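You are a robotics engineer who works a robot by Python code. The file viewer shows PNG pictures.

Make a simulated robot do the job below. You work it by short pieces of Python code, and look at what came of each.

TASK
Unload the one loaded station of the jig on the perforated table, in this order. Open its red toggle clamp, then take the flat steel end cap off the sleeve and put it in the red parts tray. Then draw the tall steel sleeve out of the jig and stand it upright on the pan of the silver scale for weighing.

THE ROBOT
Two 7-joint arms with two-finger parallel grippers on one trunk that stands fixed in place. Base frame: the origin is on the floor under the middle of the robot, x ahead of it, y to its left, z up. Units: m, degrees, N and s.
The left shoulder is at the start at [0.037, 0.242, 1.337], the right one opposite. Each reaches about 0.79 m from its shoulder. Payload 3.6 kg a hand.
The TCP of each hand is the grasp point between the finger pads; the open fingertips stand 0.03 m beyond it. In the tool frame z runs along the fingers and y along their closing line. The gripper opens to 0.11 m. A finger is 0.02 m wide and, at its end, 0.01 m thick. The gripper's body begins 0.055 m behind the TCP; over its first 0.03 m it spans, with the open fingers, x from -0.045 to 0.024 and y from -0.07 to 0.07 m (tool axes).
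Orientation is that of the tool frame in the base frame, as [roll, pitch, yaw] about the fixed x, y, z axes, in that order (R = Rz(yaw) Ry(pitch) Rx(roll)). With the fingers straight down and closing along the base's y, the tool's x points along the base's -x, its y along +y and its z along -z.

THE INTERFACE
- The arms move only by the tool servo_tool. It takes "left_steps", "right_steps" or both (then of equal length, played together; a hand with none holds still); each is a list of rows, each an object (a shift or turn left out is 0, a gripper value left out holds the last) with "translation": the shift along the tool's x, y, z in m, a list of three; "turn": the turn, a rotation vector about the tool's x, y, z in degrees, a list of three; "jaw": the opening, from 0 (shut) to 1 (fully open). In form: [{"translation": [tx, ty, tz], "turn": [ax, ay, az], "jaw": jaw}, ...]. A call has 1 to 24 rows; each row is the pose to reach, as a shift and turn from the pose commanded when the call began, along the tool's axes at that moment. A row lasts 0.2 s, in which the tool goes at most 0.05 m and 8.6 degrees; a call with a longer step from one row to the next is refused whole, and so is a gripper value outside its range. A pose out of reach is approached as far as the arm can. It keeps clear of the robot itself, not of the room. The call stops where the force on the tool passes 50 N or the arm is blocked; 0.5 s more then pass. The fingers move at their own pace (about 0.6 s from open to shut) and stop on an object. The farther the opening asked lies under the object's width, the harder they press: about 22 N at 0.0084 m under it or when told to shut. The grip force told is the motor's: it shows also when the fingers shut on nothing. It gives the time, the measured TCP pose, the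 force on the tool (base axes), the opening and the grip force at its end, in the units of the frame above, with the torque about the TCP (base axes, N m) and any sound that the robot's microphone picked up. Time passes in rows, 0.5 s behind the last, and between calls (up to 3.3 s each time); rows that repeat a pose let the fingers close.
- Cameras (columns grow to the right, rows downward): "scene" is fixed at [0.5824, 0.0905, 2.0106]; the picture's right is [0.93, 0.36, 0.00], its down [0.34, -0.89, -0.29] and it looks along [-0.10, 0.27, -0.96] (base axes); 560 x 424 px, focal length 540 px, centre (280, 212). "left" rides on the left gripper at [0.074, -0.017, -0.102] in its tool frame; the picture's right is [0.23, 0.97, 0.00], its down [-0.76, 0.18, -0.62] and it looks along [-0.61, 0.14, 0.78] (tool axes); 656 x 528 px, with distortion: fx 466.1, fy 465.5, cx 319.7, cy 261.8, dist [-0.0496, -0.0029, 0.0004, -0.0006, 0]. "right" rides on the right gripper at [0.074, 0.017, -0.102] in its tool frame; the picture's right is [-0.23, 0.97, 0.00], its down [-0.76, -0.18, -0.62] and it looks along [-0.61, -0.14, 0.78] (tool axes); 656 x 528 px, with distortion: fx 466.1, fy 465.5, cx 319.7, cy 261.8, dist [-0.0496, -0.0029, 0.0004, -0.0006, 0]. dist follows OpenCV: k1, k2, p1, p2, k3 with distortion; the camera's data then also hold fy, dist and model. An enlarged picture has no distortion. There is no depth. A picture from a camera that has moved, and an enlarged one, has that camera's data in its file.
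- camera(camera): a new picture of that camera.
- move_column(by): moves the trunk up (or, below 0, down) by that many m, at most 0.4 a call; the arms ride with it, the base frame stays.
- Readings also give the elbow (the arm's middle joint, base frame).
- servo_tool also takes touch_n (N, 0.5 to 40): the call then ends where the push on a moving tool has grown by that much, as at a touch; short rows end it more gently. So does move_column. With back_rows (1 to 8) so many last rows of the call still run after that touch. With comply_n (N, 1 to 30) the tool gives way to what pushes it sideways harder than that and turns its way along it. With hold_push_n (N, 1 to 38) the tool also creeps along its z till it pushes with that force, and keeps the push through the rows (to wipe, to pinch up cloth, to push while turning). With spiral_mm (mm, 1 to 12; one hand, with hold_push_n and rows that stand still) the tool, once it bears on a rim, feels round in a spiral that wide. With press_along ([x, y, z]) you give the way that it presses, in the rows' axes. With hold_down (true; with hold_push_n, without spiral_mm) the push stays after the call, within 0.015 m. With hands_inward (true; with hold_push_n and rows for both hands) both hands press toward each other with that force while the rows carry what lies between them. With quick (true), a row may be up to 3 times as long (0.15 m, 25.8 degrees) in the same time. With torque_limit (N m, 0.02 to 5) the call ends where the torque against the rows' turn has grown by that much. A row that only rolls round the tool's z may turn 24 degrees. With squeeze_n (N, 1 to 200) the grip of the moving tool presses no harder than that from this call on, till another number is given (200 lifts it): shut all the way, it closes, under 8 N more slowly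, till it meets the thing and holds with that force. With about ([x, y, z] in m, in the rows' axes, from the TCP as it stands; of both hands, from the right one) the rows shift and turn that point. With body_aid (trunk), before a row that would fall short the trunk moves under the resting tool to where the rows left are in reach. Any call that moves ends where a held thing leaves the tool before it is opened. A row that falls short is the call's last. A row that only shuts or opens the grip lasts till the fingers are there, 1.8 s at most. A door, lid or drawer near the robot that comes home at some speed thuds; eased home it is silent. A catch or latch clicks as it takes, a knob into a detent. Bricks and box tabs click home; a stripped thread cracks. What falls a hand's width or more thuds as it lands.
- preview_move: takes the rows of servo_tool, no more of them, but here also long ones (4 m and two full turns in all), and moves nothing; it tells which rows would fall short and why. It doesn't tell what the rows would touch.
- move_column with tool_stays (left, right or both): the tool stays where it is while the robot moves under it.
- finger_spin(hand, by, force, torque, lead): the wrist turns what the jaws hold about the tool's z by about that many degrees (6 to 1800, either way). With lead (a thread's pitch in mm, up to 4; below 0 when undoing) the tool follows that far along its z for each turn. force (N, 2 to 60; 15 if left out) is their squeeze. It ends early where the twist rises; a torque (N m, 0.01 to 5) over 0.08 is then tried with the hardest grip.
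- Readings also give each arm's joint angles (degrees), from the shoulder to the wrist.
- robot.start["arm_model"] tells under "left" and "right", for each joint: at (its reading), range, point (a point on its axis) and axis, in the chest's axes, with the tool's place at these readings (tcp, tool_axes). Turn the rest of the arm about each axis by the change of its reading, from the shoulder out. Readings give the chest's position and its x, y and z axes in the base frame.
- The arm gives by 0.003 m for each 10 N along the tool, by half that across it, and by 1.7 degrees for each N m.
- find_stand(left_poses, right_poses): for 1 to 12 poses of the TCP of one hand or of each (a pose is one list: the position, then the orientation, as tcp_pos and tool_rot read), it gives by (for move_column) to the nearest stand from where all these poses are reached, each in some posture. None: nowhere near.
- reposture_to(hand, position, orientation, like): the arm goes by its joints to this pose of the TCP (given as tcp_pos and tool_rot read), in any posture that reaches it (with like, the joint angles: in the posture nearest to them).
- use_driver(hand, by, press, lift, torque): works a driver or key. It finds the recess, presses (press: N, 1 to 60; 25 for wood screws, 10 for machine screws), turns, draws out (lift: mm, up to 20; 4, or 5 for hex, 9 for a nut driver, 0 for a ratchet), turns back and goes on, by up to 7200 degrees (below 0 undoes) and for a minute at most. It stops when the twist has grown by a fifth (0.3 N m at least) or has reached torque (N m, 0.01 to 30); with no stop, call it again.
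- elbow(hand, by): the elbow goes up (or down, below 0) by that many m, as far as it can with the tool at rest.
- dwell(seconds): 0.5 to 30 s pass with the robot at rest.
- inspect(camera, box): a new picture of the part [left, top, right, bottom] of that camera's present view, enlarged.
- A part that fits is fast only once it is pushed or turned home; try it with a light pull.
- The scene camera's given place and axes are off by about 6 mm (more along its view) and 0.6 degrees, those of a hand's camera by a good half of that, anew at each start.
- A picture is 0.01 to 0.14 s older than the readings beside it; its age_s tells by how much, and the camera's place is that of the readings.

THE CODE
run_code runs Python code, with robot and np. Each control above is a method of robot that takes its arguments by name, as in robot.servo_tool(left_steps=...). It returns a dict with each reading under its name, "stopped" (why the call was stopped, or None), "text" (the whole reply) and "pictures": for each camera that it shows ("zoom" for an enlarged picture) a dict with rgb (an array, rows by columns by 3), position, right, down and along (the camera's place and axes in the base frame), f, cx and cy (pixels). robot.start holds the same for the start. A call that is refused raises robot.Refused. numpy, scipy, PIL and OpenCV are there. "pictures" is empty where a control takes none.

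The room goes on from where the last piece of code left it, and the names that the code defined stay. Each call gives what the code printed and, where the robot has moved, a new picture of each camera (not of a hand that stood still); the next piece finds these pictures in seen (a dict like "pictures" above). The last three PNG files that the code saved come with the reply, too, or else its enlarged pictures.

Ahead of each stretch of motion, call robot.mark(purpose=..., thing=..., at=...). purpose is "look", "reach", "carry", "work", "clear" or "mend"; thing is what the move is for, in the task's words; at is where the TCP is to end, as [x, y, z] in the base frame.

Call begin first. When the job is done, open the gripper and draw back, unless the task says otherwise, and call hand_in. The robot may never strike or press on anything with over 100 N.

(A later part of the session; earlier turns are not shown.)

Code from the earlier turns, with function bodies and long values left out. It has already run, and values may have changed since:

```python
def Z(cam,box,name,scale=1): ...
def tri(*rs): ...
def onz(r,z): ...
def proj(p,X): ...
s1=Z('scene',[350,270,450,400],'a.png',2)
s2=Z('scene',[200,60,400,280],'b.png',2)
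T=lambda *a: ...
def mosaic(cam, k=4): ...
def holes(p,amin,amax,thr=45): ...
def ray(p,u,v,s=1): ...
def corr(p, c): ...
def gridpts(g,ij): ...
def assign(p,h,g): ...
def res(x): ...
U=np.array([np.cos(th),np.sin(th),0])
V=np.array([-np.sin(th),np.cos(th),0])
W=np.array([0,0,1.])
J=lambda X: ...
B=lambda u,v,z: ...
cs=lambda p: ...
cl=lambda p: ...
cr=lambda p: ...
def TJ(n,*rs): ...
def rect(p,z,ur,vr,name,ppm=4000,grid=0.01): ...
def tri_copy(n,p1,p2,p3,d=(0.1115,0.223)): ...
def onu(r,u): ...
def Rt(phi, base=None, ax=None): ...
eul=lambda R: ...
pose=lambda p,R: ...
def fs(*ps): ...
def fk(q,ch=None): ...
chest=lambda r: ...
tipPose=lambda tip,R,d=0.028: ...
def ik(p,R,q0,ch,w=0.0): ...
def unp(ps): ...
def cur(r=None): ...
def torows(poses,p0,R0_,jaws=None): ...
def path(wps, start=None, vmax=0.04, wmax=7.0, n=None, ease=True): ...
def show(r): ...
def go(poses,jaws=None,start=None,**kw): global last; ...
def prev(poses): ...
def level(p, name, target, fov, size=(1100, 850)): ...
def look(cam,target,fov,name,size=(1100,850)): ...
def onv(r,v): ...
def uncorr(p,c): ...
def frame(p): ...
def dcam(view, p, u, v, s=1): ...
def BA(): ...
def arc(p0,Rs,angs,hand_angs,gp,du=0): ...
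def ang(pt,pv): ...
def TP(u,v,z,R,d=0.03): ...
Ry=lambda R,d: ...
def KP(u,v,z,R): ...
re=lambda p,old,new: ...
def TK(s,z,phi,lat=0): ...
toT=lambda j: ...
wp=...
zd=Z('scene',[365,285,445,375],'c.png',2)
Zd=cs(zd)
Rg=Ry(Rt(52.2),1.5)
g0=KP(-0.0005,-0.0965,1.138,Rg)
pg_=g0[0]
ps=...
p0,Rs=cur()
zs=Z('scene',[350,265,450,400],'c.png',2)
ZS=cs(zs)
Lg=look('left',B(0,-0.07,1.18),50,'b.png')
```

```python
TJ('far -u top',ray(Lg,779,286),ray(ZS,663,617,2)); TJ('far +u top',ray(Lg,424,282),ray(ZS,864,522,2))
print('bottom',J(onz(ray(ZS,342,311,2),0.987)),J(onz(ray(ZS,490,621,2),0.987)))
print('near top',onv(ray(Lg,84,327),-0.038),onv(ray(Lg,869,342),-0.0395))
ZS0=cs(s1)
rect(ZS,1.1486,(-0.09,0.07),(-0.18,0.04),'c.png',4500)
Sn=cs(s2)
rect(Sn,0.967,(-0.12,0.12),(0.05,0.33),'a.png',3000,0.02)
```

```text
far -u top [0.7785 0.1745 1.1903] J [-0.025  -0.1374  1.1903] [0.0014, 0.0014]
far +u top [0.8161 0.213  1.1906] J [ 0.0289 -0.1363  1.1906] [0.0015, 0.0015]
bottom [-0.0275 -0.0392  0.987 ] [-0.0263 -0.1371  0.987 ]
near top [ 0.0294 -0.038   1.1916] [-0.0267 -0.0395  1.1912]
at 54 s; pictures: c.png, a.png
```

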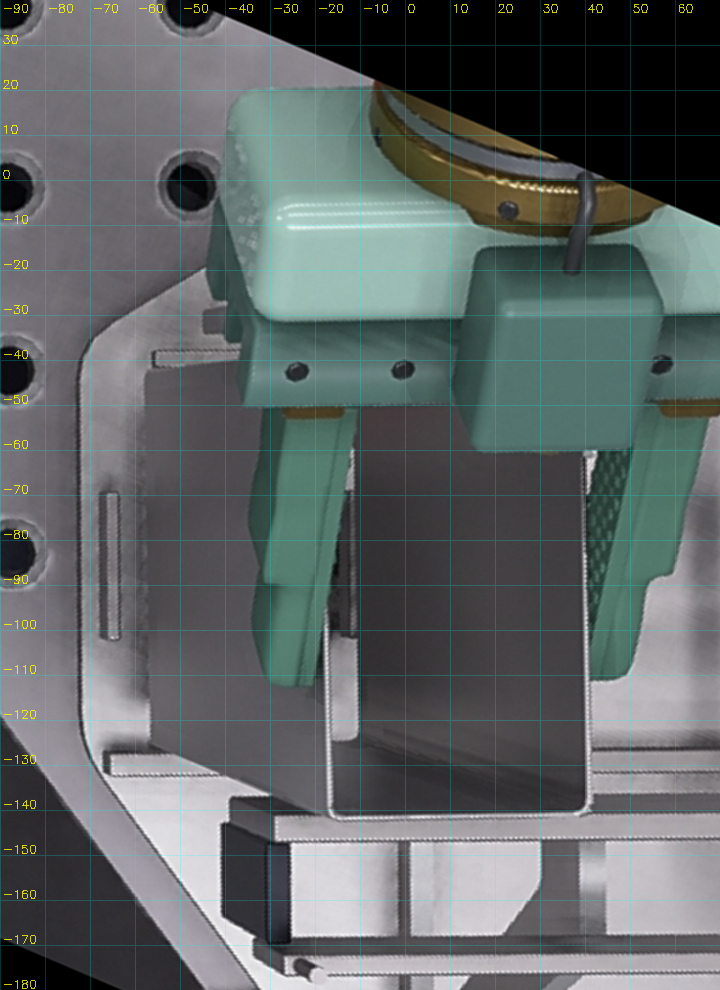

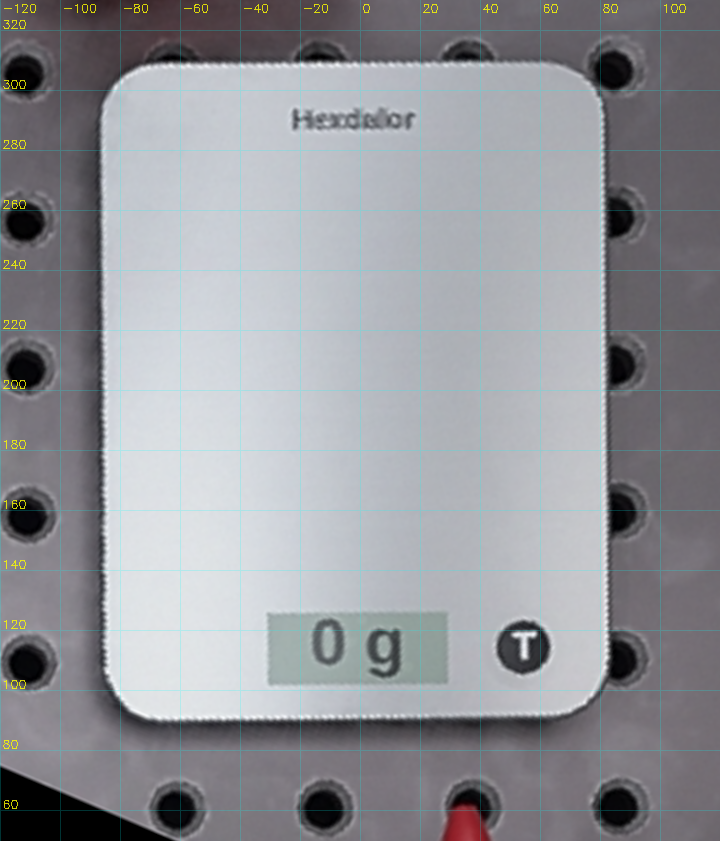

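```python
p0,Rs=cur(); Rq=Ry(Rt(52),0.5)
pts=[(-0.003,-0.0965,1.1685),(-0.011,-0.0963,1.170),(-0.024,-0.0964,1.171),(-0.040,-0.0965,1.172),(-0.057,-0.0966,1.173),(-0.072,-0.0962,1.174),(-0.083,-0.091,1.175),(-0.089,-0.075,1.176),
(-0.090,-0.048,1.177),(-0.089,-0.013,1.177),(-0.085,0.026,1.177),(-0.076,0.064,1.177),(-0.061,0.100,1.177),(-0.043,0.132,1.176),(-0.026,0.159,1.174),(-0.013,0.179,1.170),(-0.006,0.191,1.165),(-0.003,0.196,1.160)]
ps=[KP(*q,Rq) for q in pts]; prev(ps)
robot.mark(purpose='carry',thing='tall steel sleeve',at=[float(v) for v in KP(-0.003,0.196,1.147,Rq)[0]])
go(ps)
p0,Rs=cur(); print('K',J(p0+Rs@np.array([0.0095,0,0.03])))
zs=Z('scene',[255,120,405,275],'c.png',2); ZS=cs(zs)
```

```text
18 every row is in reach
stopped None | J [-0.0044  0.2161  1.186 ] rot [180.0, 52.2, 134.8] | F(u,v,z) [-0.6 -0.1 -6.3] T [0.04 0.03 0.02] | w 0.0561 gf 22.2 | q [107.9, 74.7, -57.7, 80.6, 146.7, -100.4, -0.7] chest [0.0816, 0.0015, 1.1117]
["left joints allow a turn about the tool's z of: [210.0, -180.0]"]
K [-0.0043  0.1982  1.1601]
at 59 s; pictures: scene, left, c.png
```

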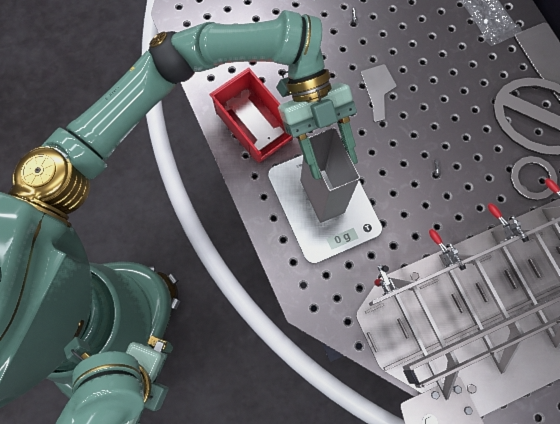

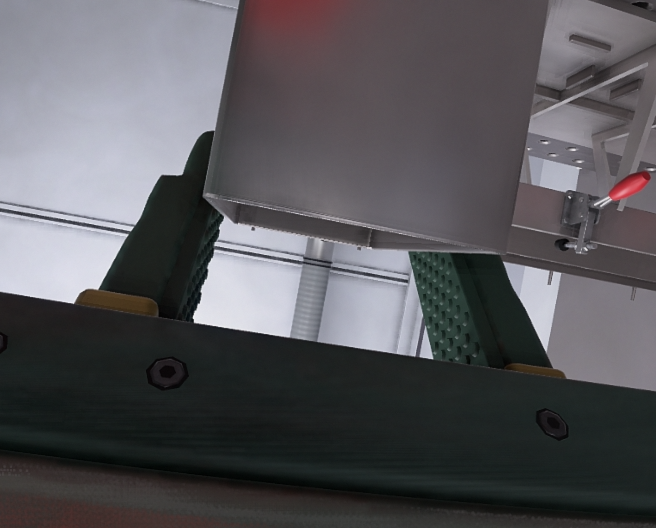

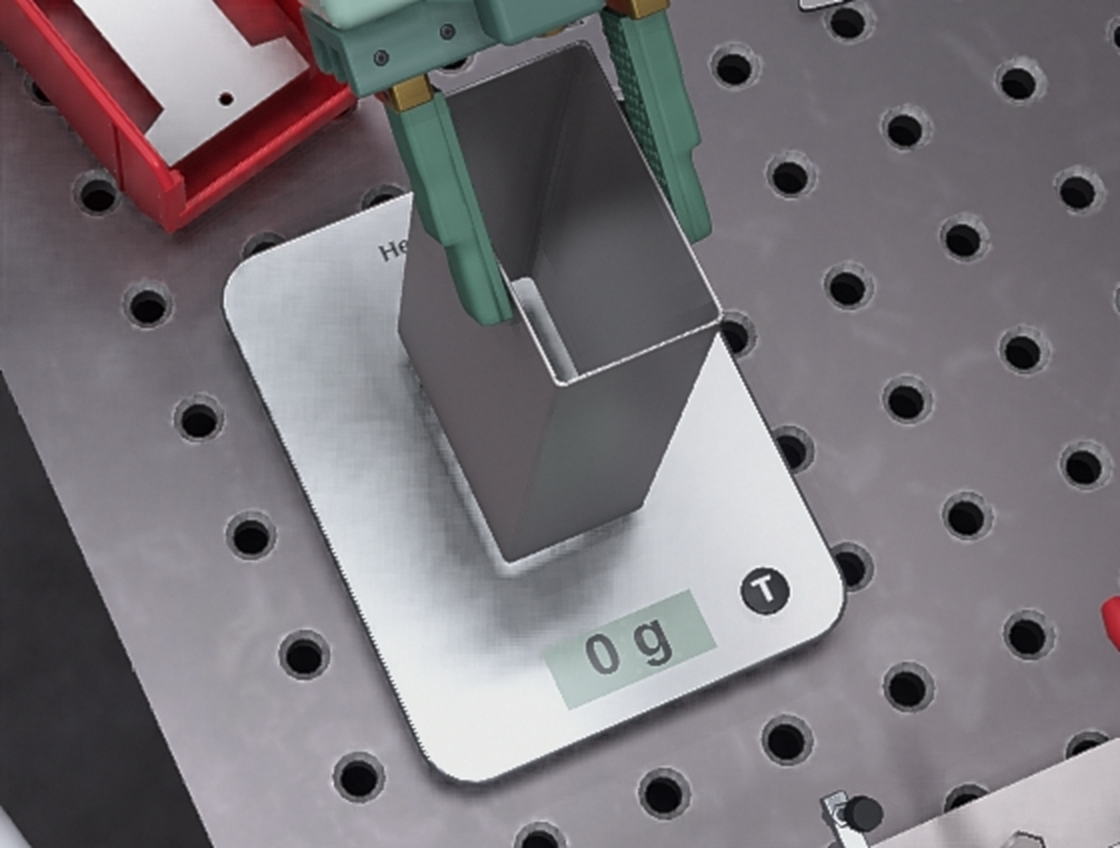

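```python
p0,Rs=cur()
ps=[(p0-dz*W+0.001*U,Rs) for dz in (0.004,0.008,0.011,0.013,0.015,0.017,0.019,0.021)]
robot.mark(purpose='carry',thing='tall steel sleeve',at=[float(v) for v in ps[3][0]])
go(ps,touch_n=6)
p0,Rs=cur(); print('K',J(p0+Rs@np.array([0.0095,0,0.03])))
zs=Z('scene',[255,120,405,275],'c.png',2); ZS=cs(zs)
```

```text
stopped stopped in row 6 (left hand): the force on the tool changed by as much as was asked; the commanded pose now lies on the row's line, as far along as the tool got | J [-0.0046  0.2146  1.1752] rot [179.8, 52.3, 134.8] | F(u,v,z) [ 0.3 -0.4 -4.8] T [ 0.02 -0.04  0.04] | w 0.0561 gf 21.2 | q [105.9, 75.4, -57.6, 81.7, 145.9, -98.1, -2.3] chest [0.0815, 0.0013, 1.1117]
["left joints allow a turn about the tool's z of: [210.0, -180.0]", "stopped in row 6 (left hand): the force on the tool changed by as much as was asked; the commanded pose now lies on the row's line, as far along as the tool got"]
K [-0.0044  0.1967  1.1493]
at 60 s; pictures: scene, left, c.png
```

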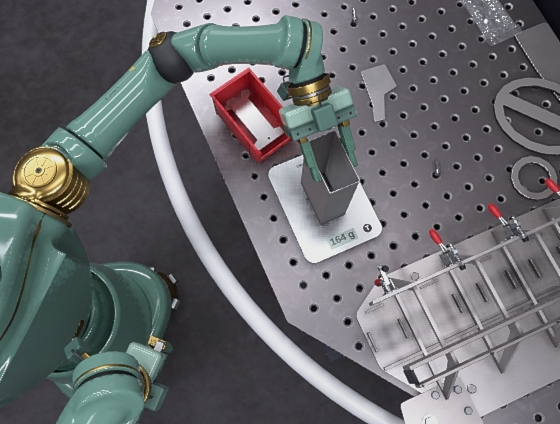

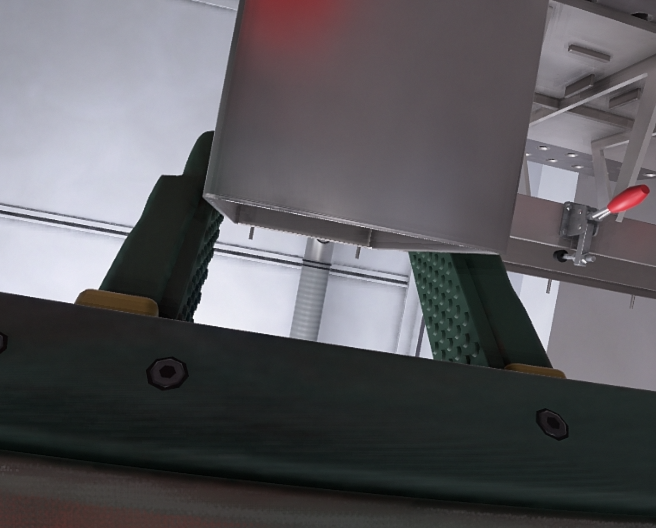

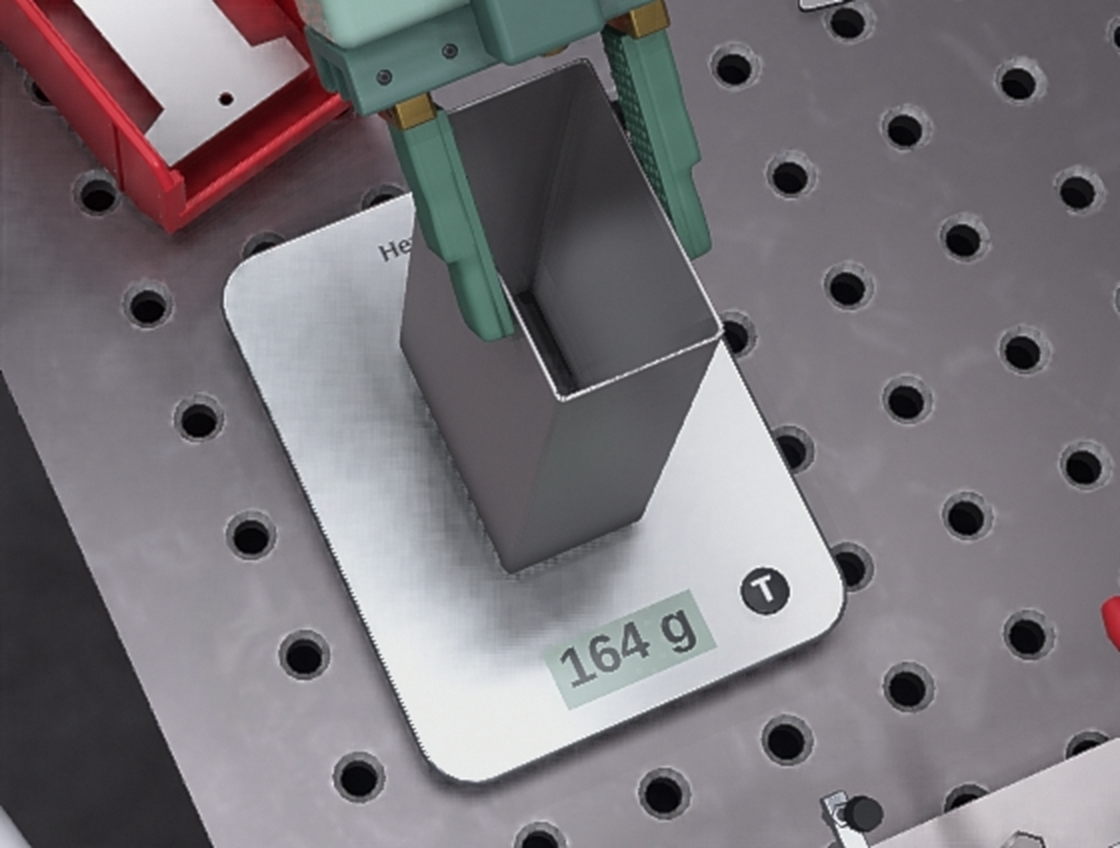

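```python
p0,Rs=cur(); p1=p0-0.002*W
ret=path([(p1+0.07*V+0.095*W,Rs)],start=(p1,Rs),vmax=0.03)
ps=[(p1,Rs),(p1,Rs)]+ret; prev(ps)
robot.mark(purpose='clear',thing='tall steel sleeve',at=[float(v) for v in ps[-1][0]])
go(ps,jaws=[0.0,0.8]+[0.9]*len(ret))
zs=Z('scene',[255,120,405,275],'a.png',2)
z_=Z('scene',[345,245,465,400],'b.png',2)
z_=Z('scene',[195,58,315,168],'c.png',2)
```

```text
7 every row is in reach
stopped None | J [-0.0038  0.2854  1.2667] rot [179.9, 52.2, 134.9] | F(u,v,z) [-0.3  0.8  0. ] T [ 0.01 -0.01  0.01] | w 0.0987 gf 0.0 | q [123.5, 70.7, -55.9, 65.5, 158.0, -127.9, 12.4] chest [0.0812, 0.0012, 1.1118]
["left joints allow a turn about the tool's z of: [210.0, -170.0]"]
at 63 s; pictures: scene, left, a.png, b.png, c.png
```

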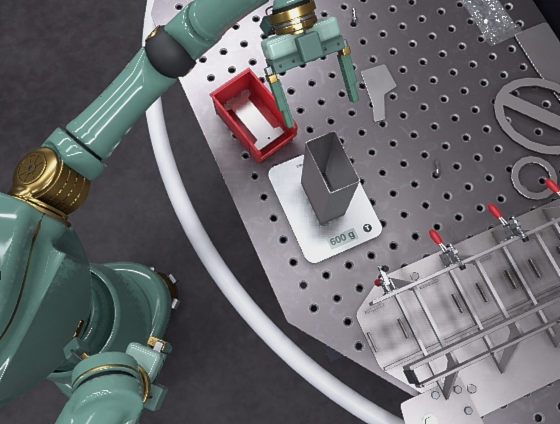

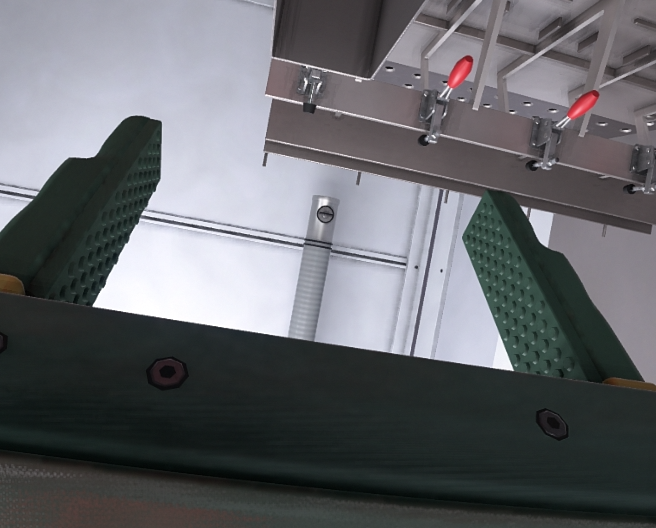

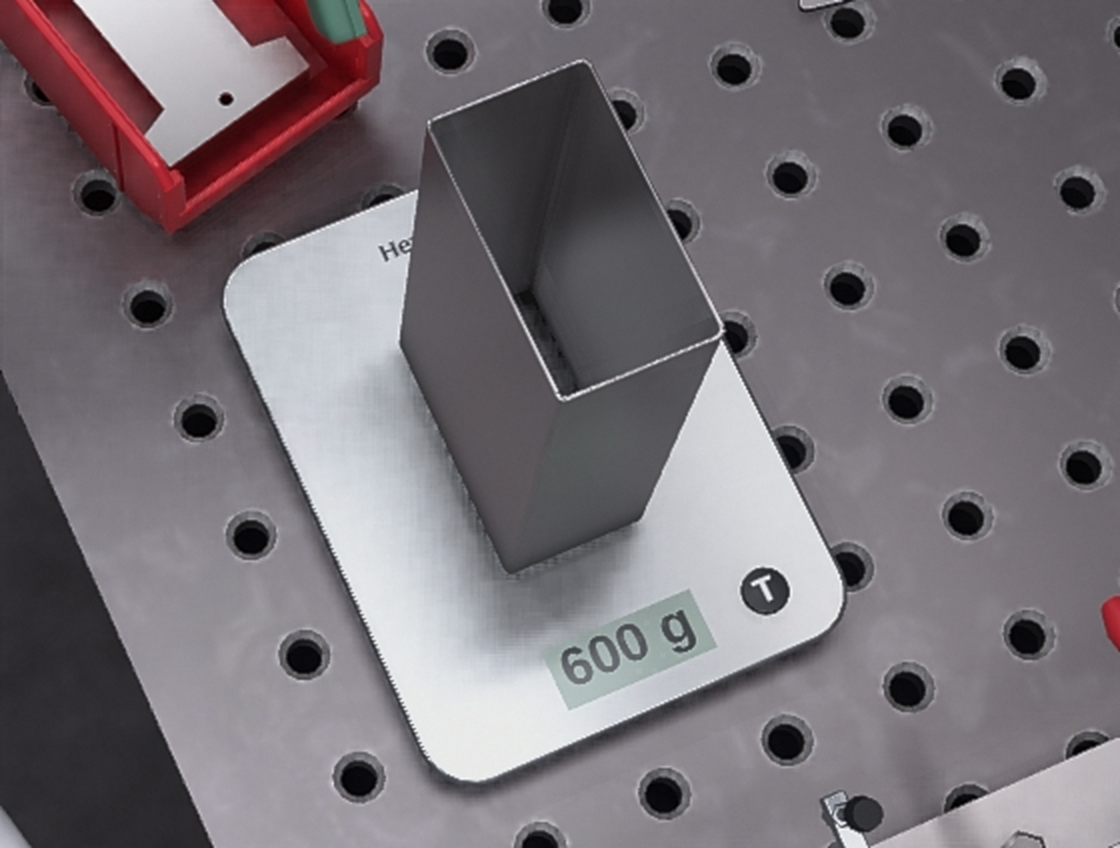

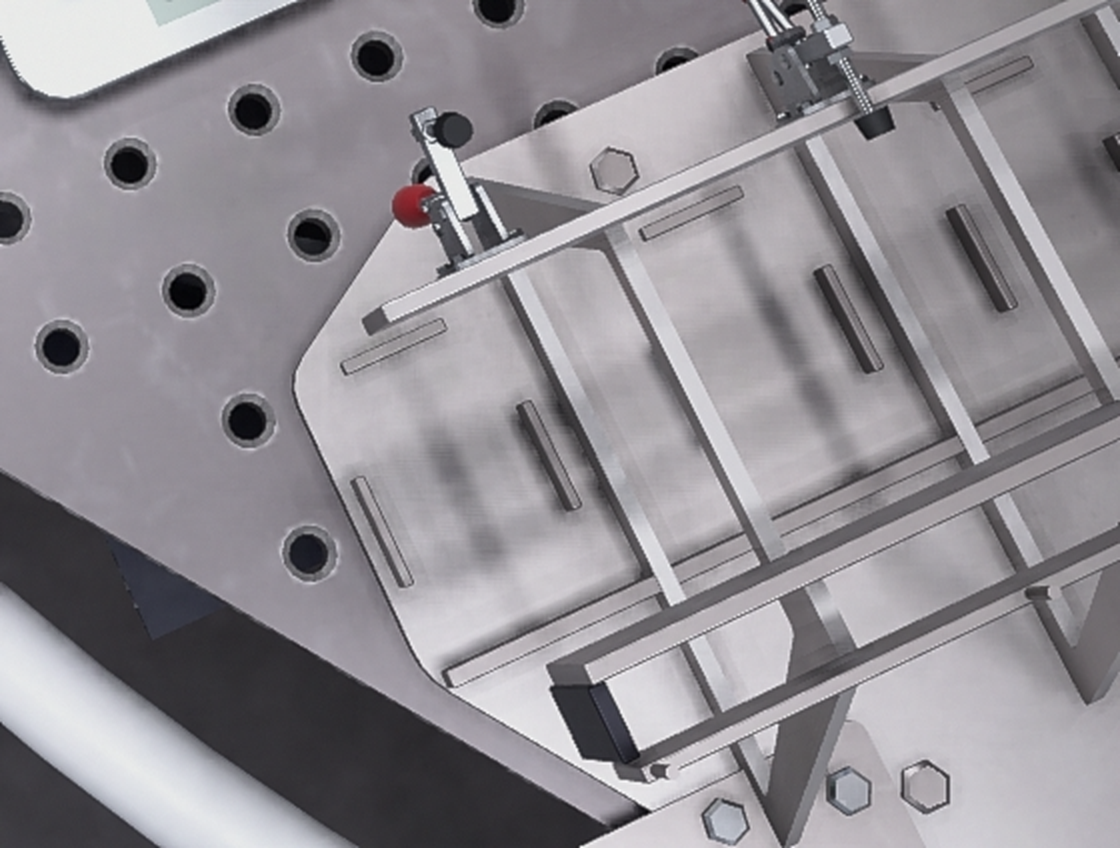

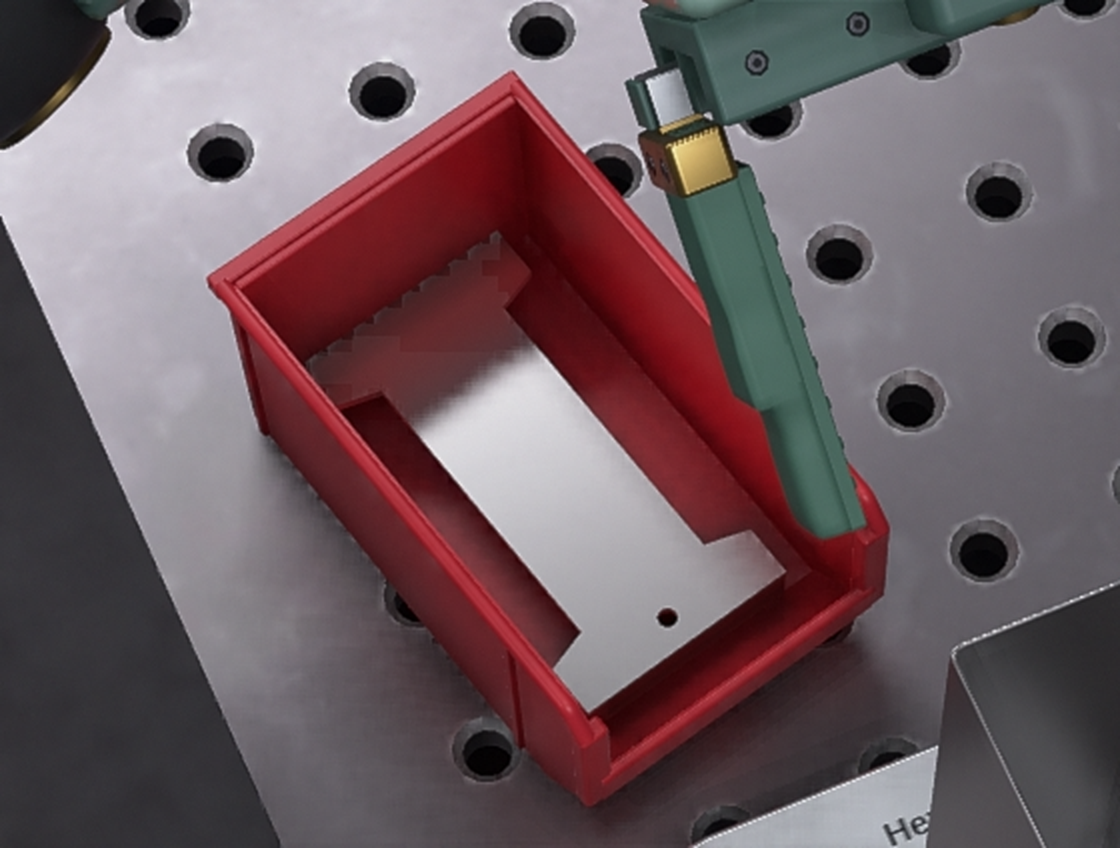

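Request:
hand_in()

```text
Handed in.
```

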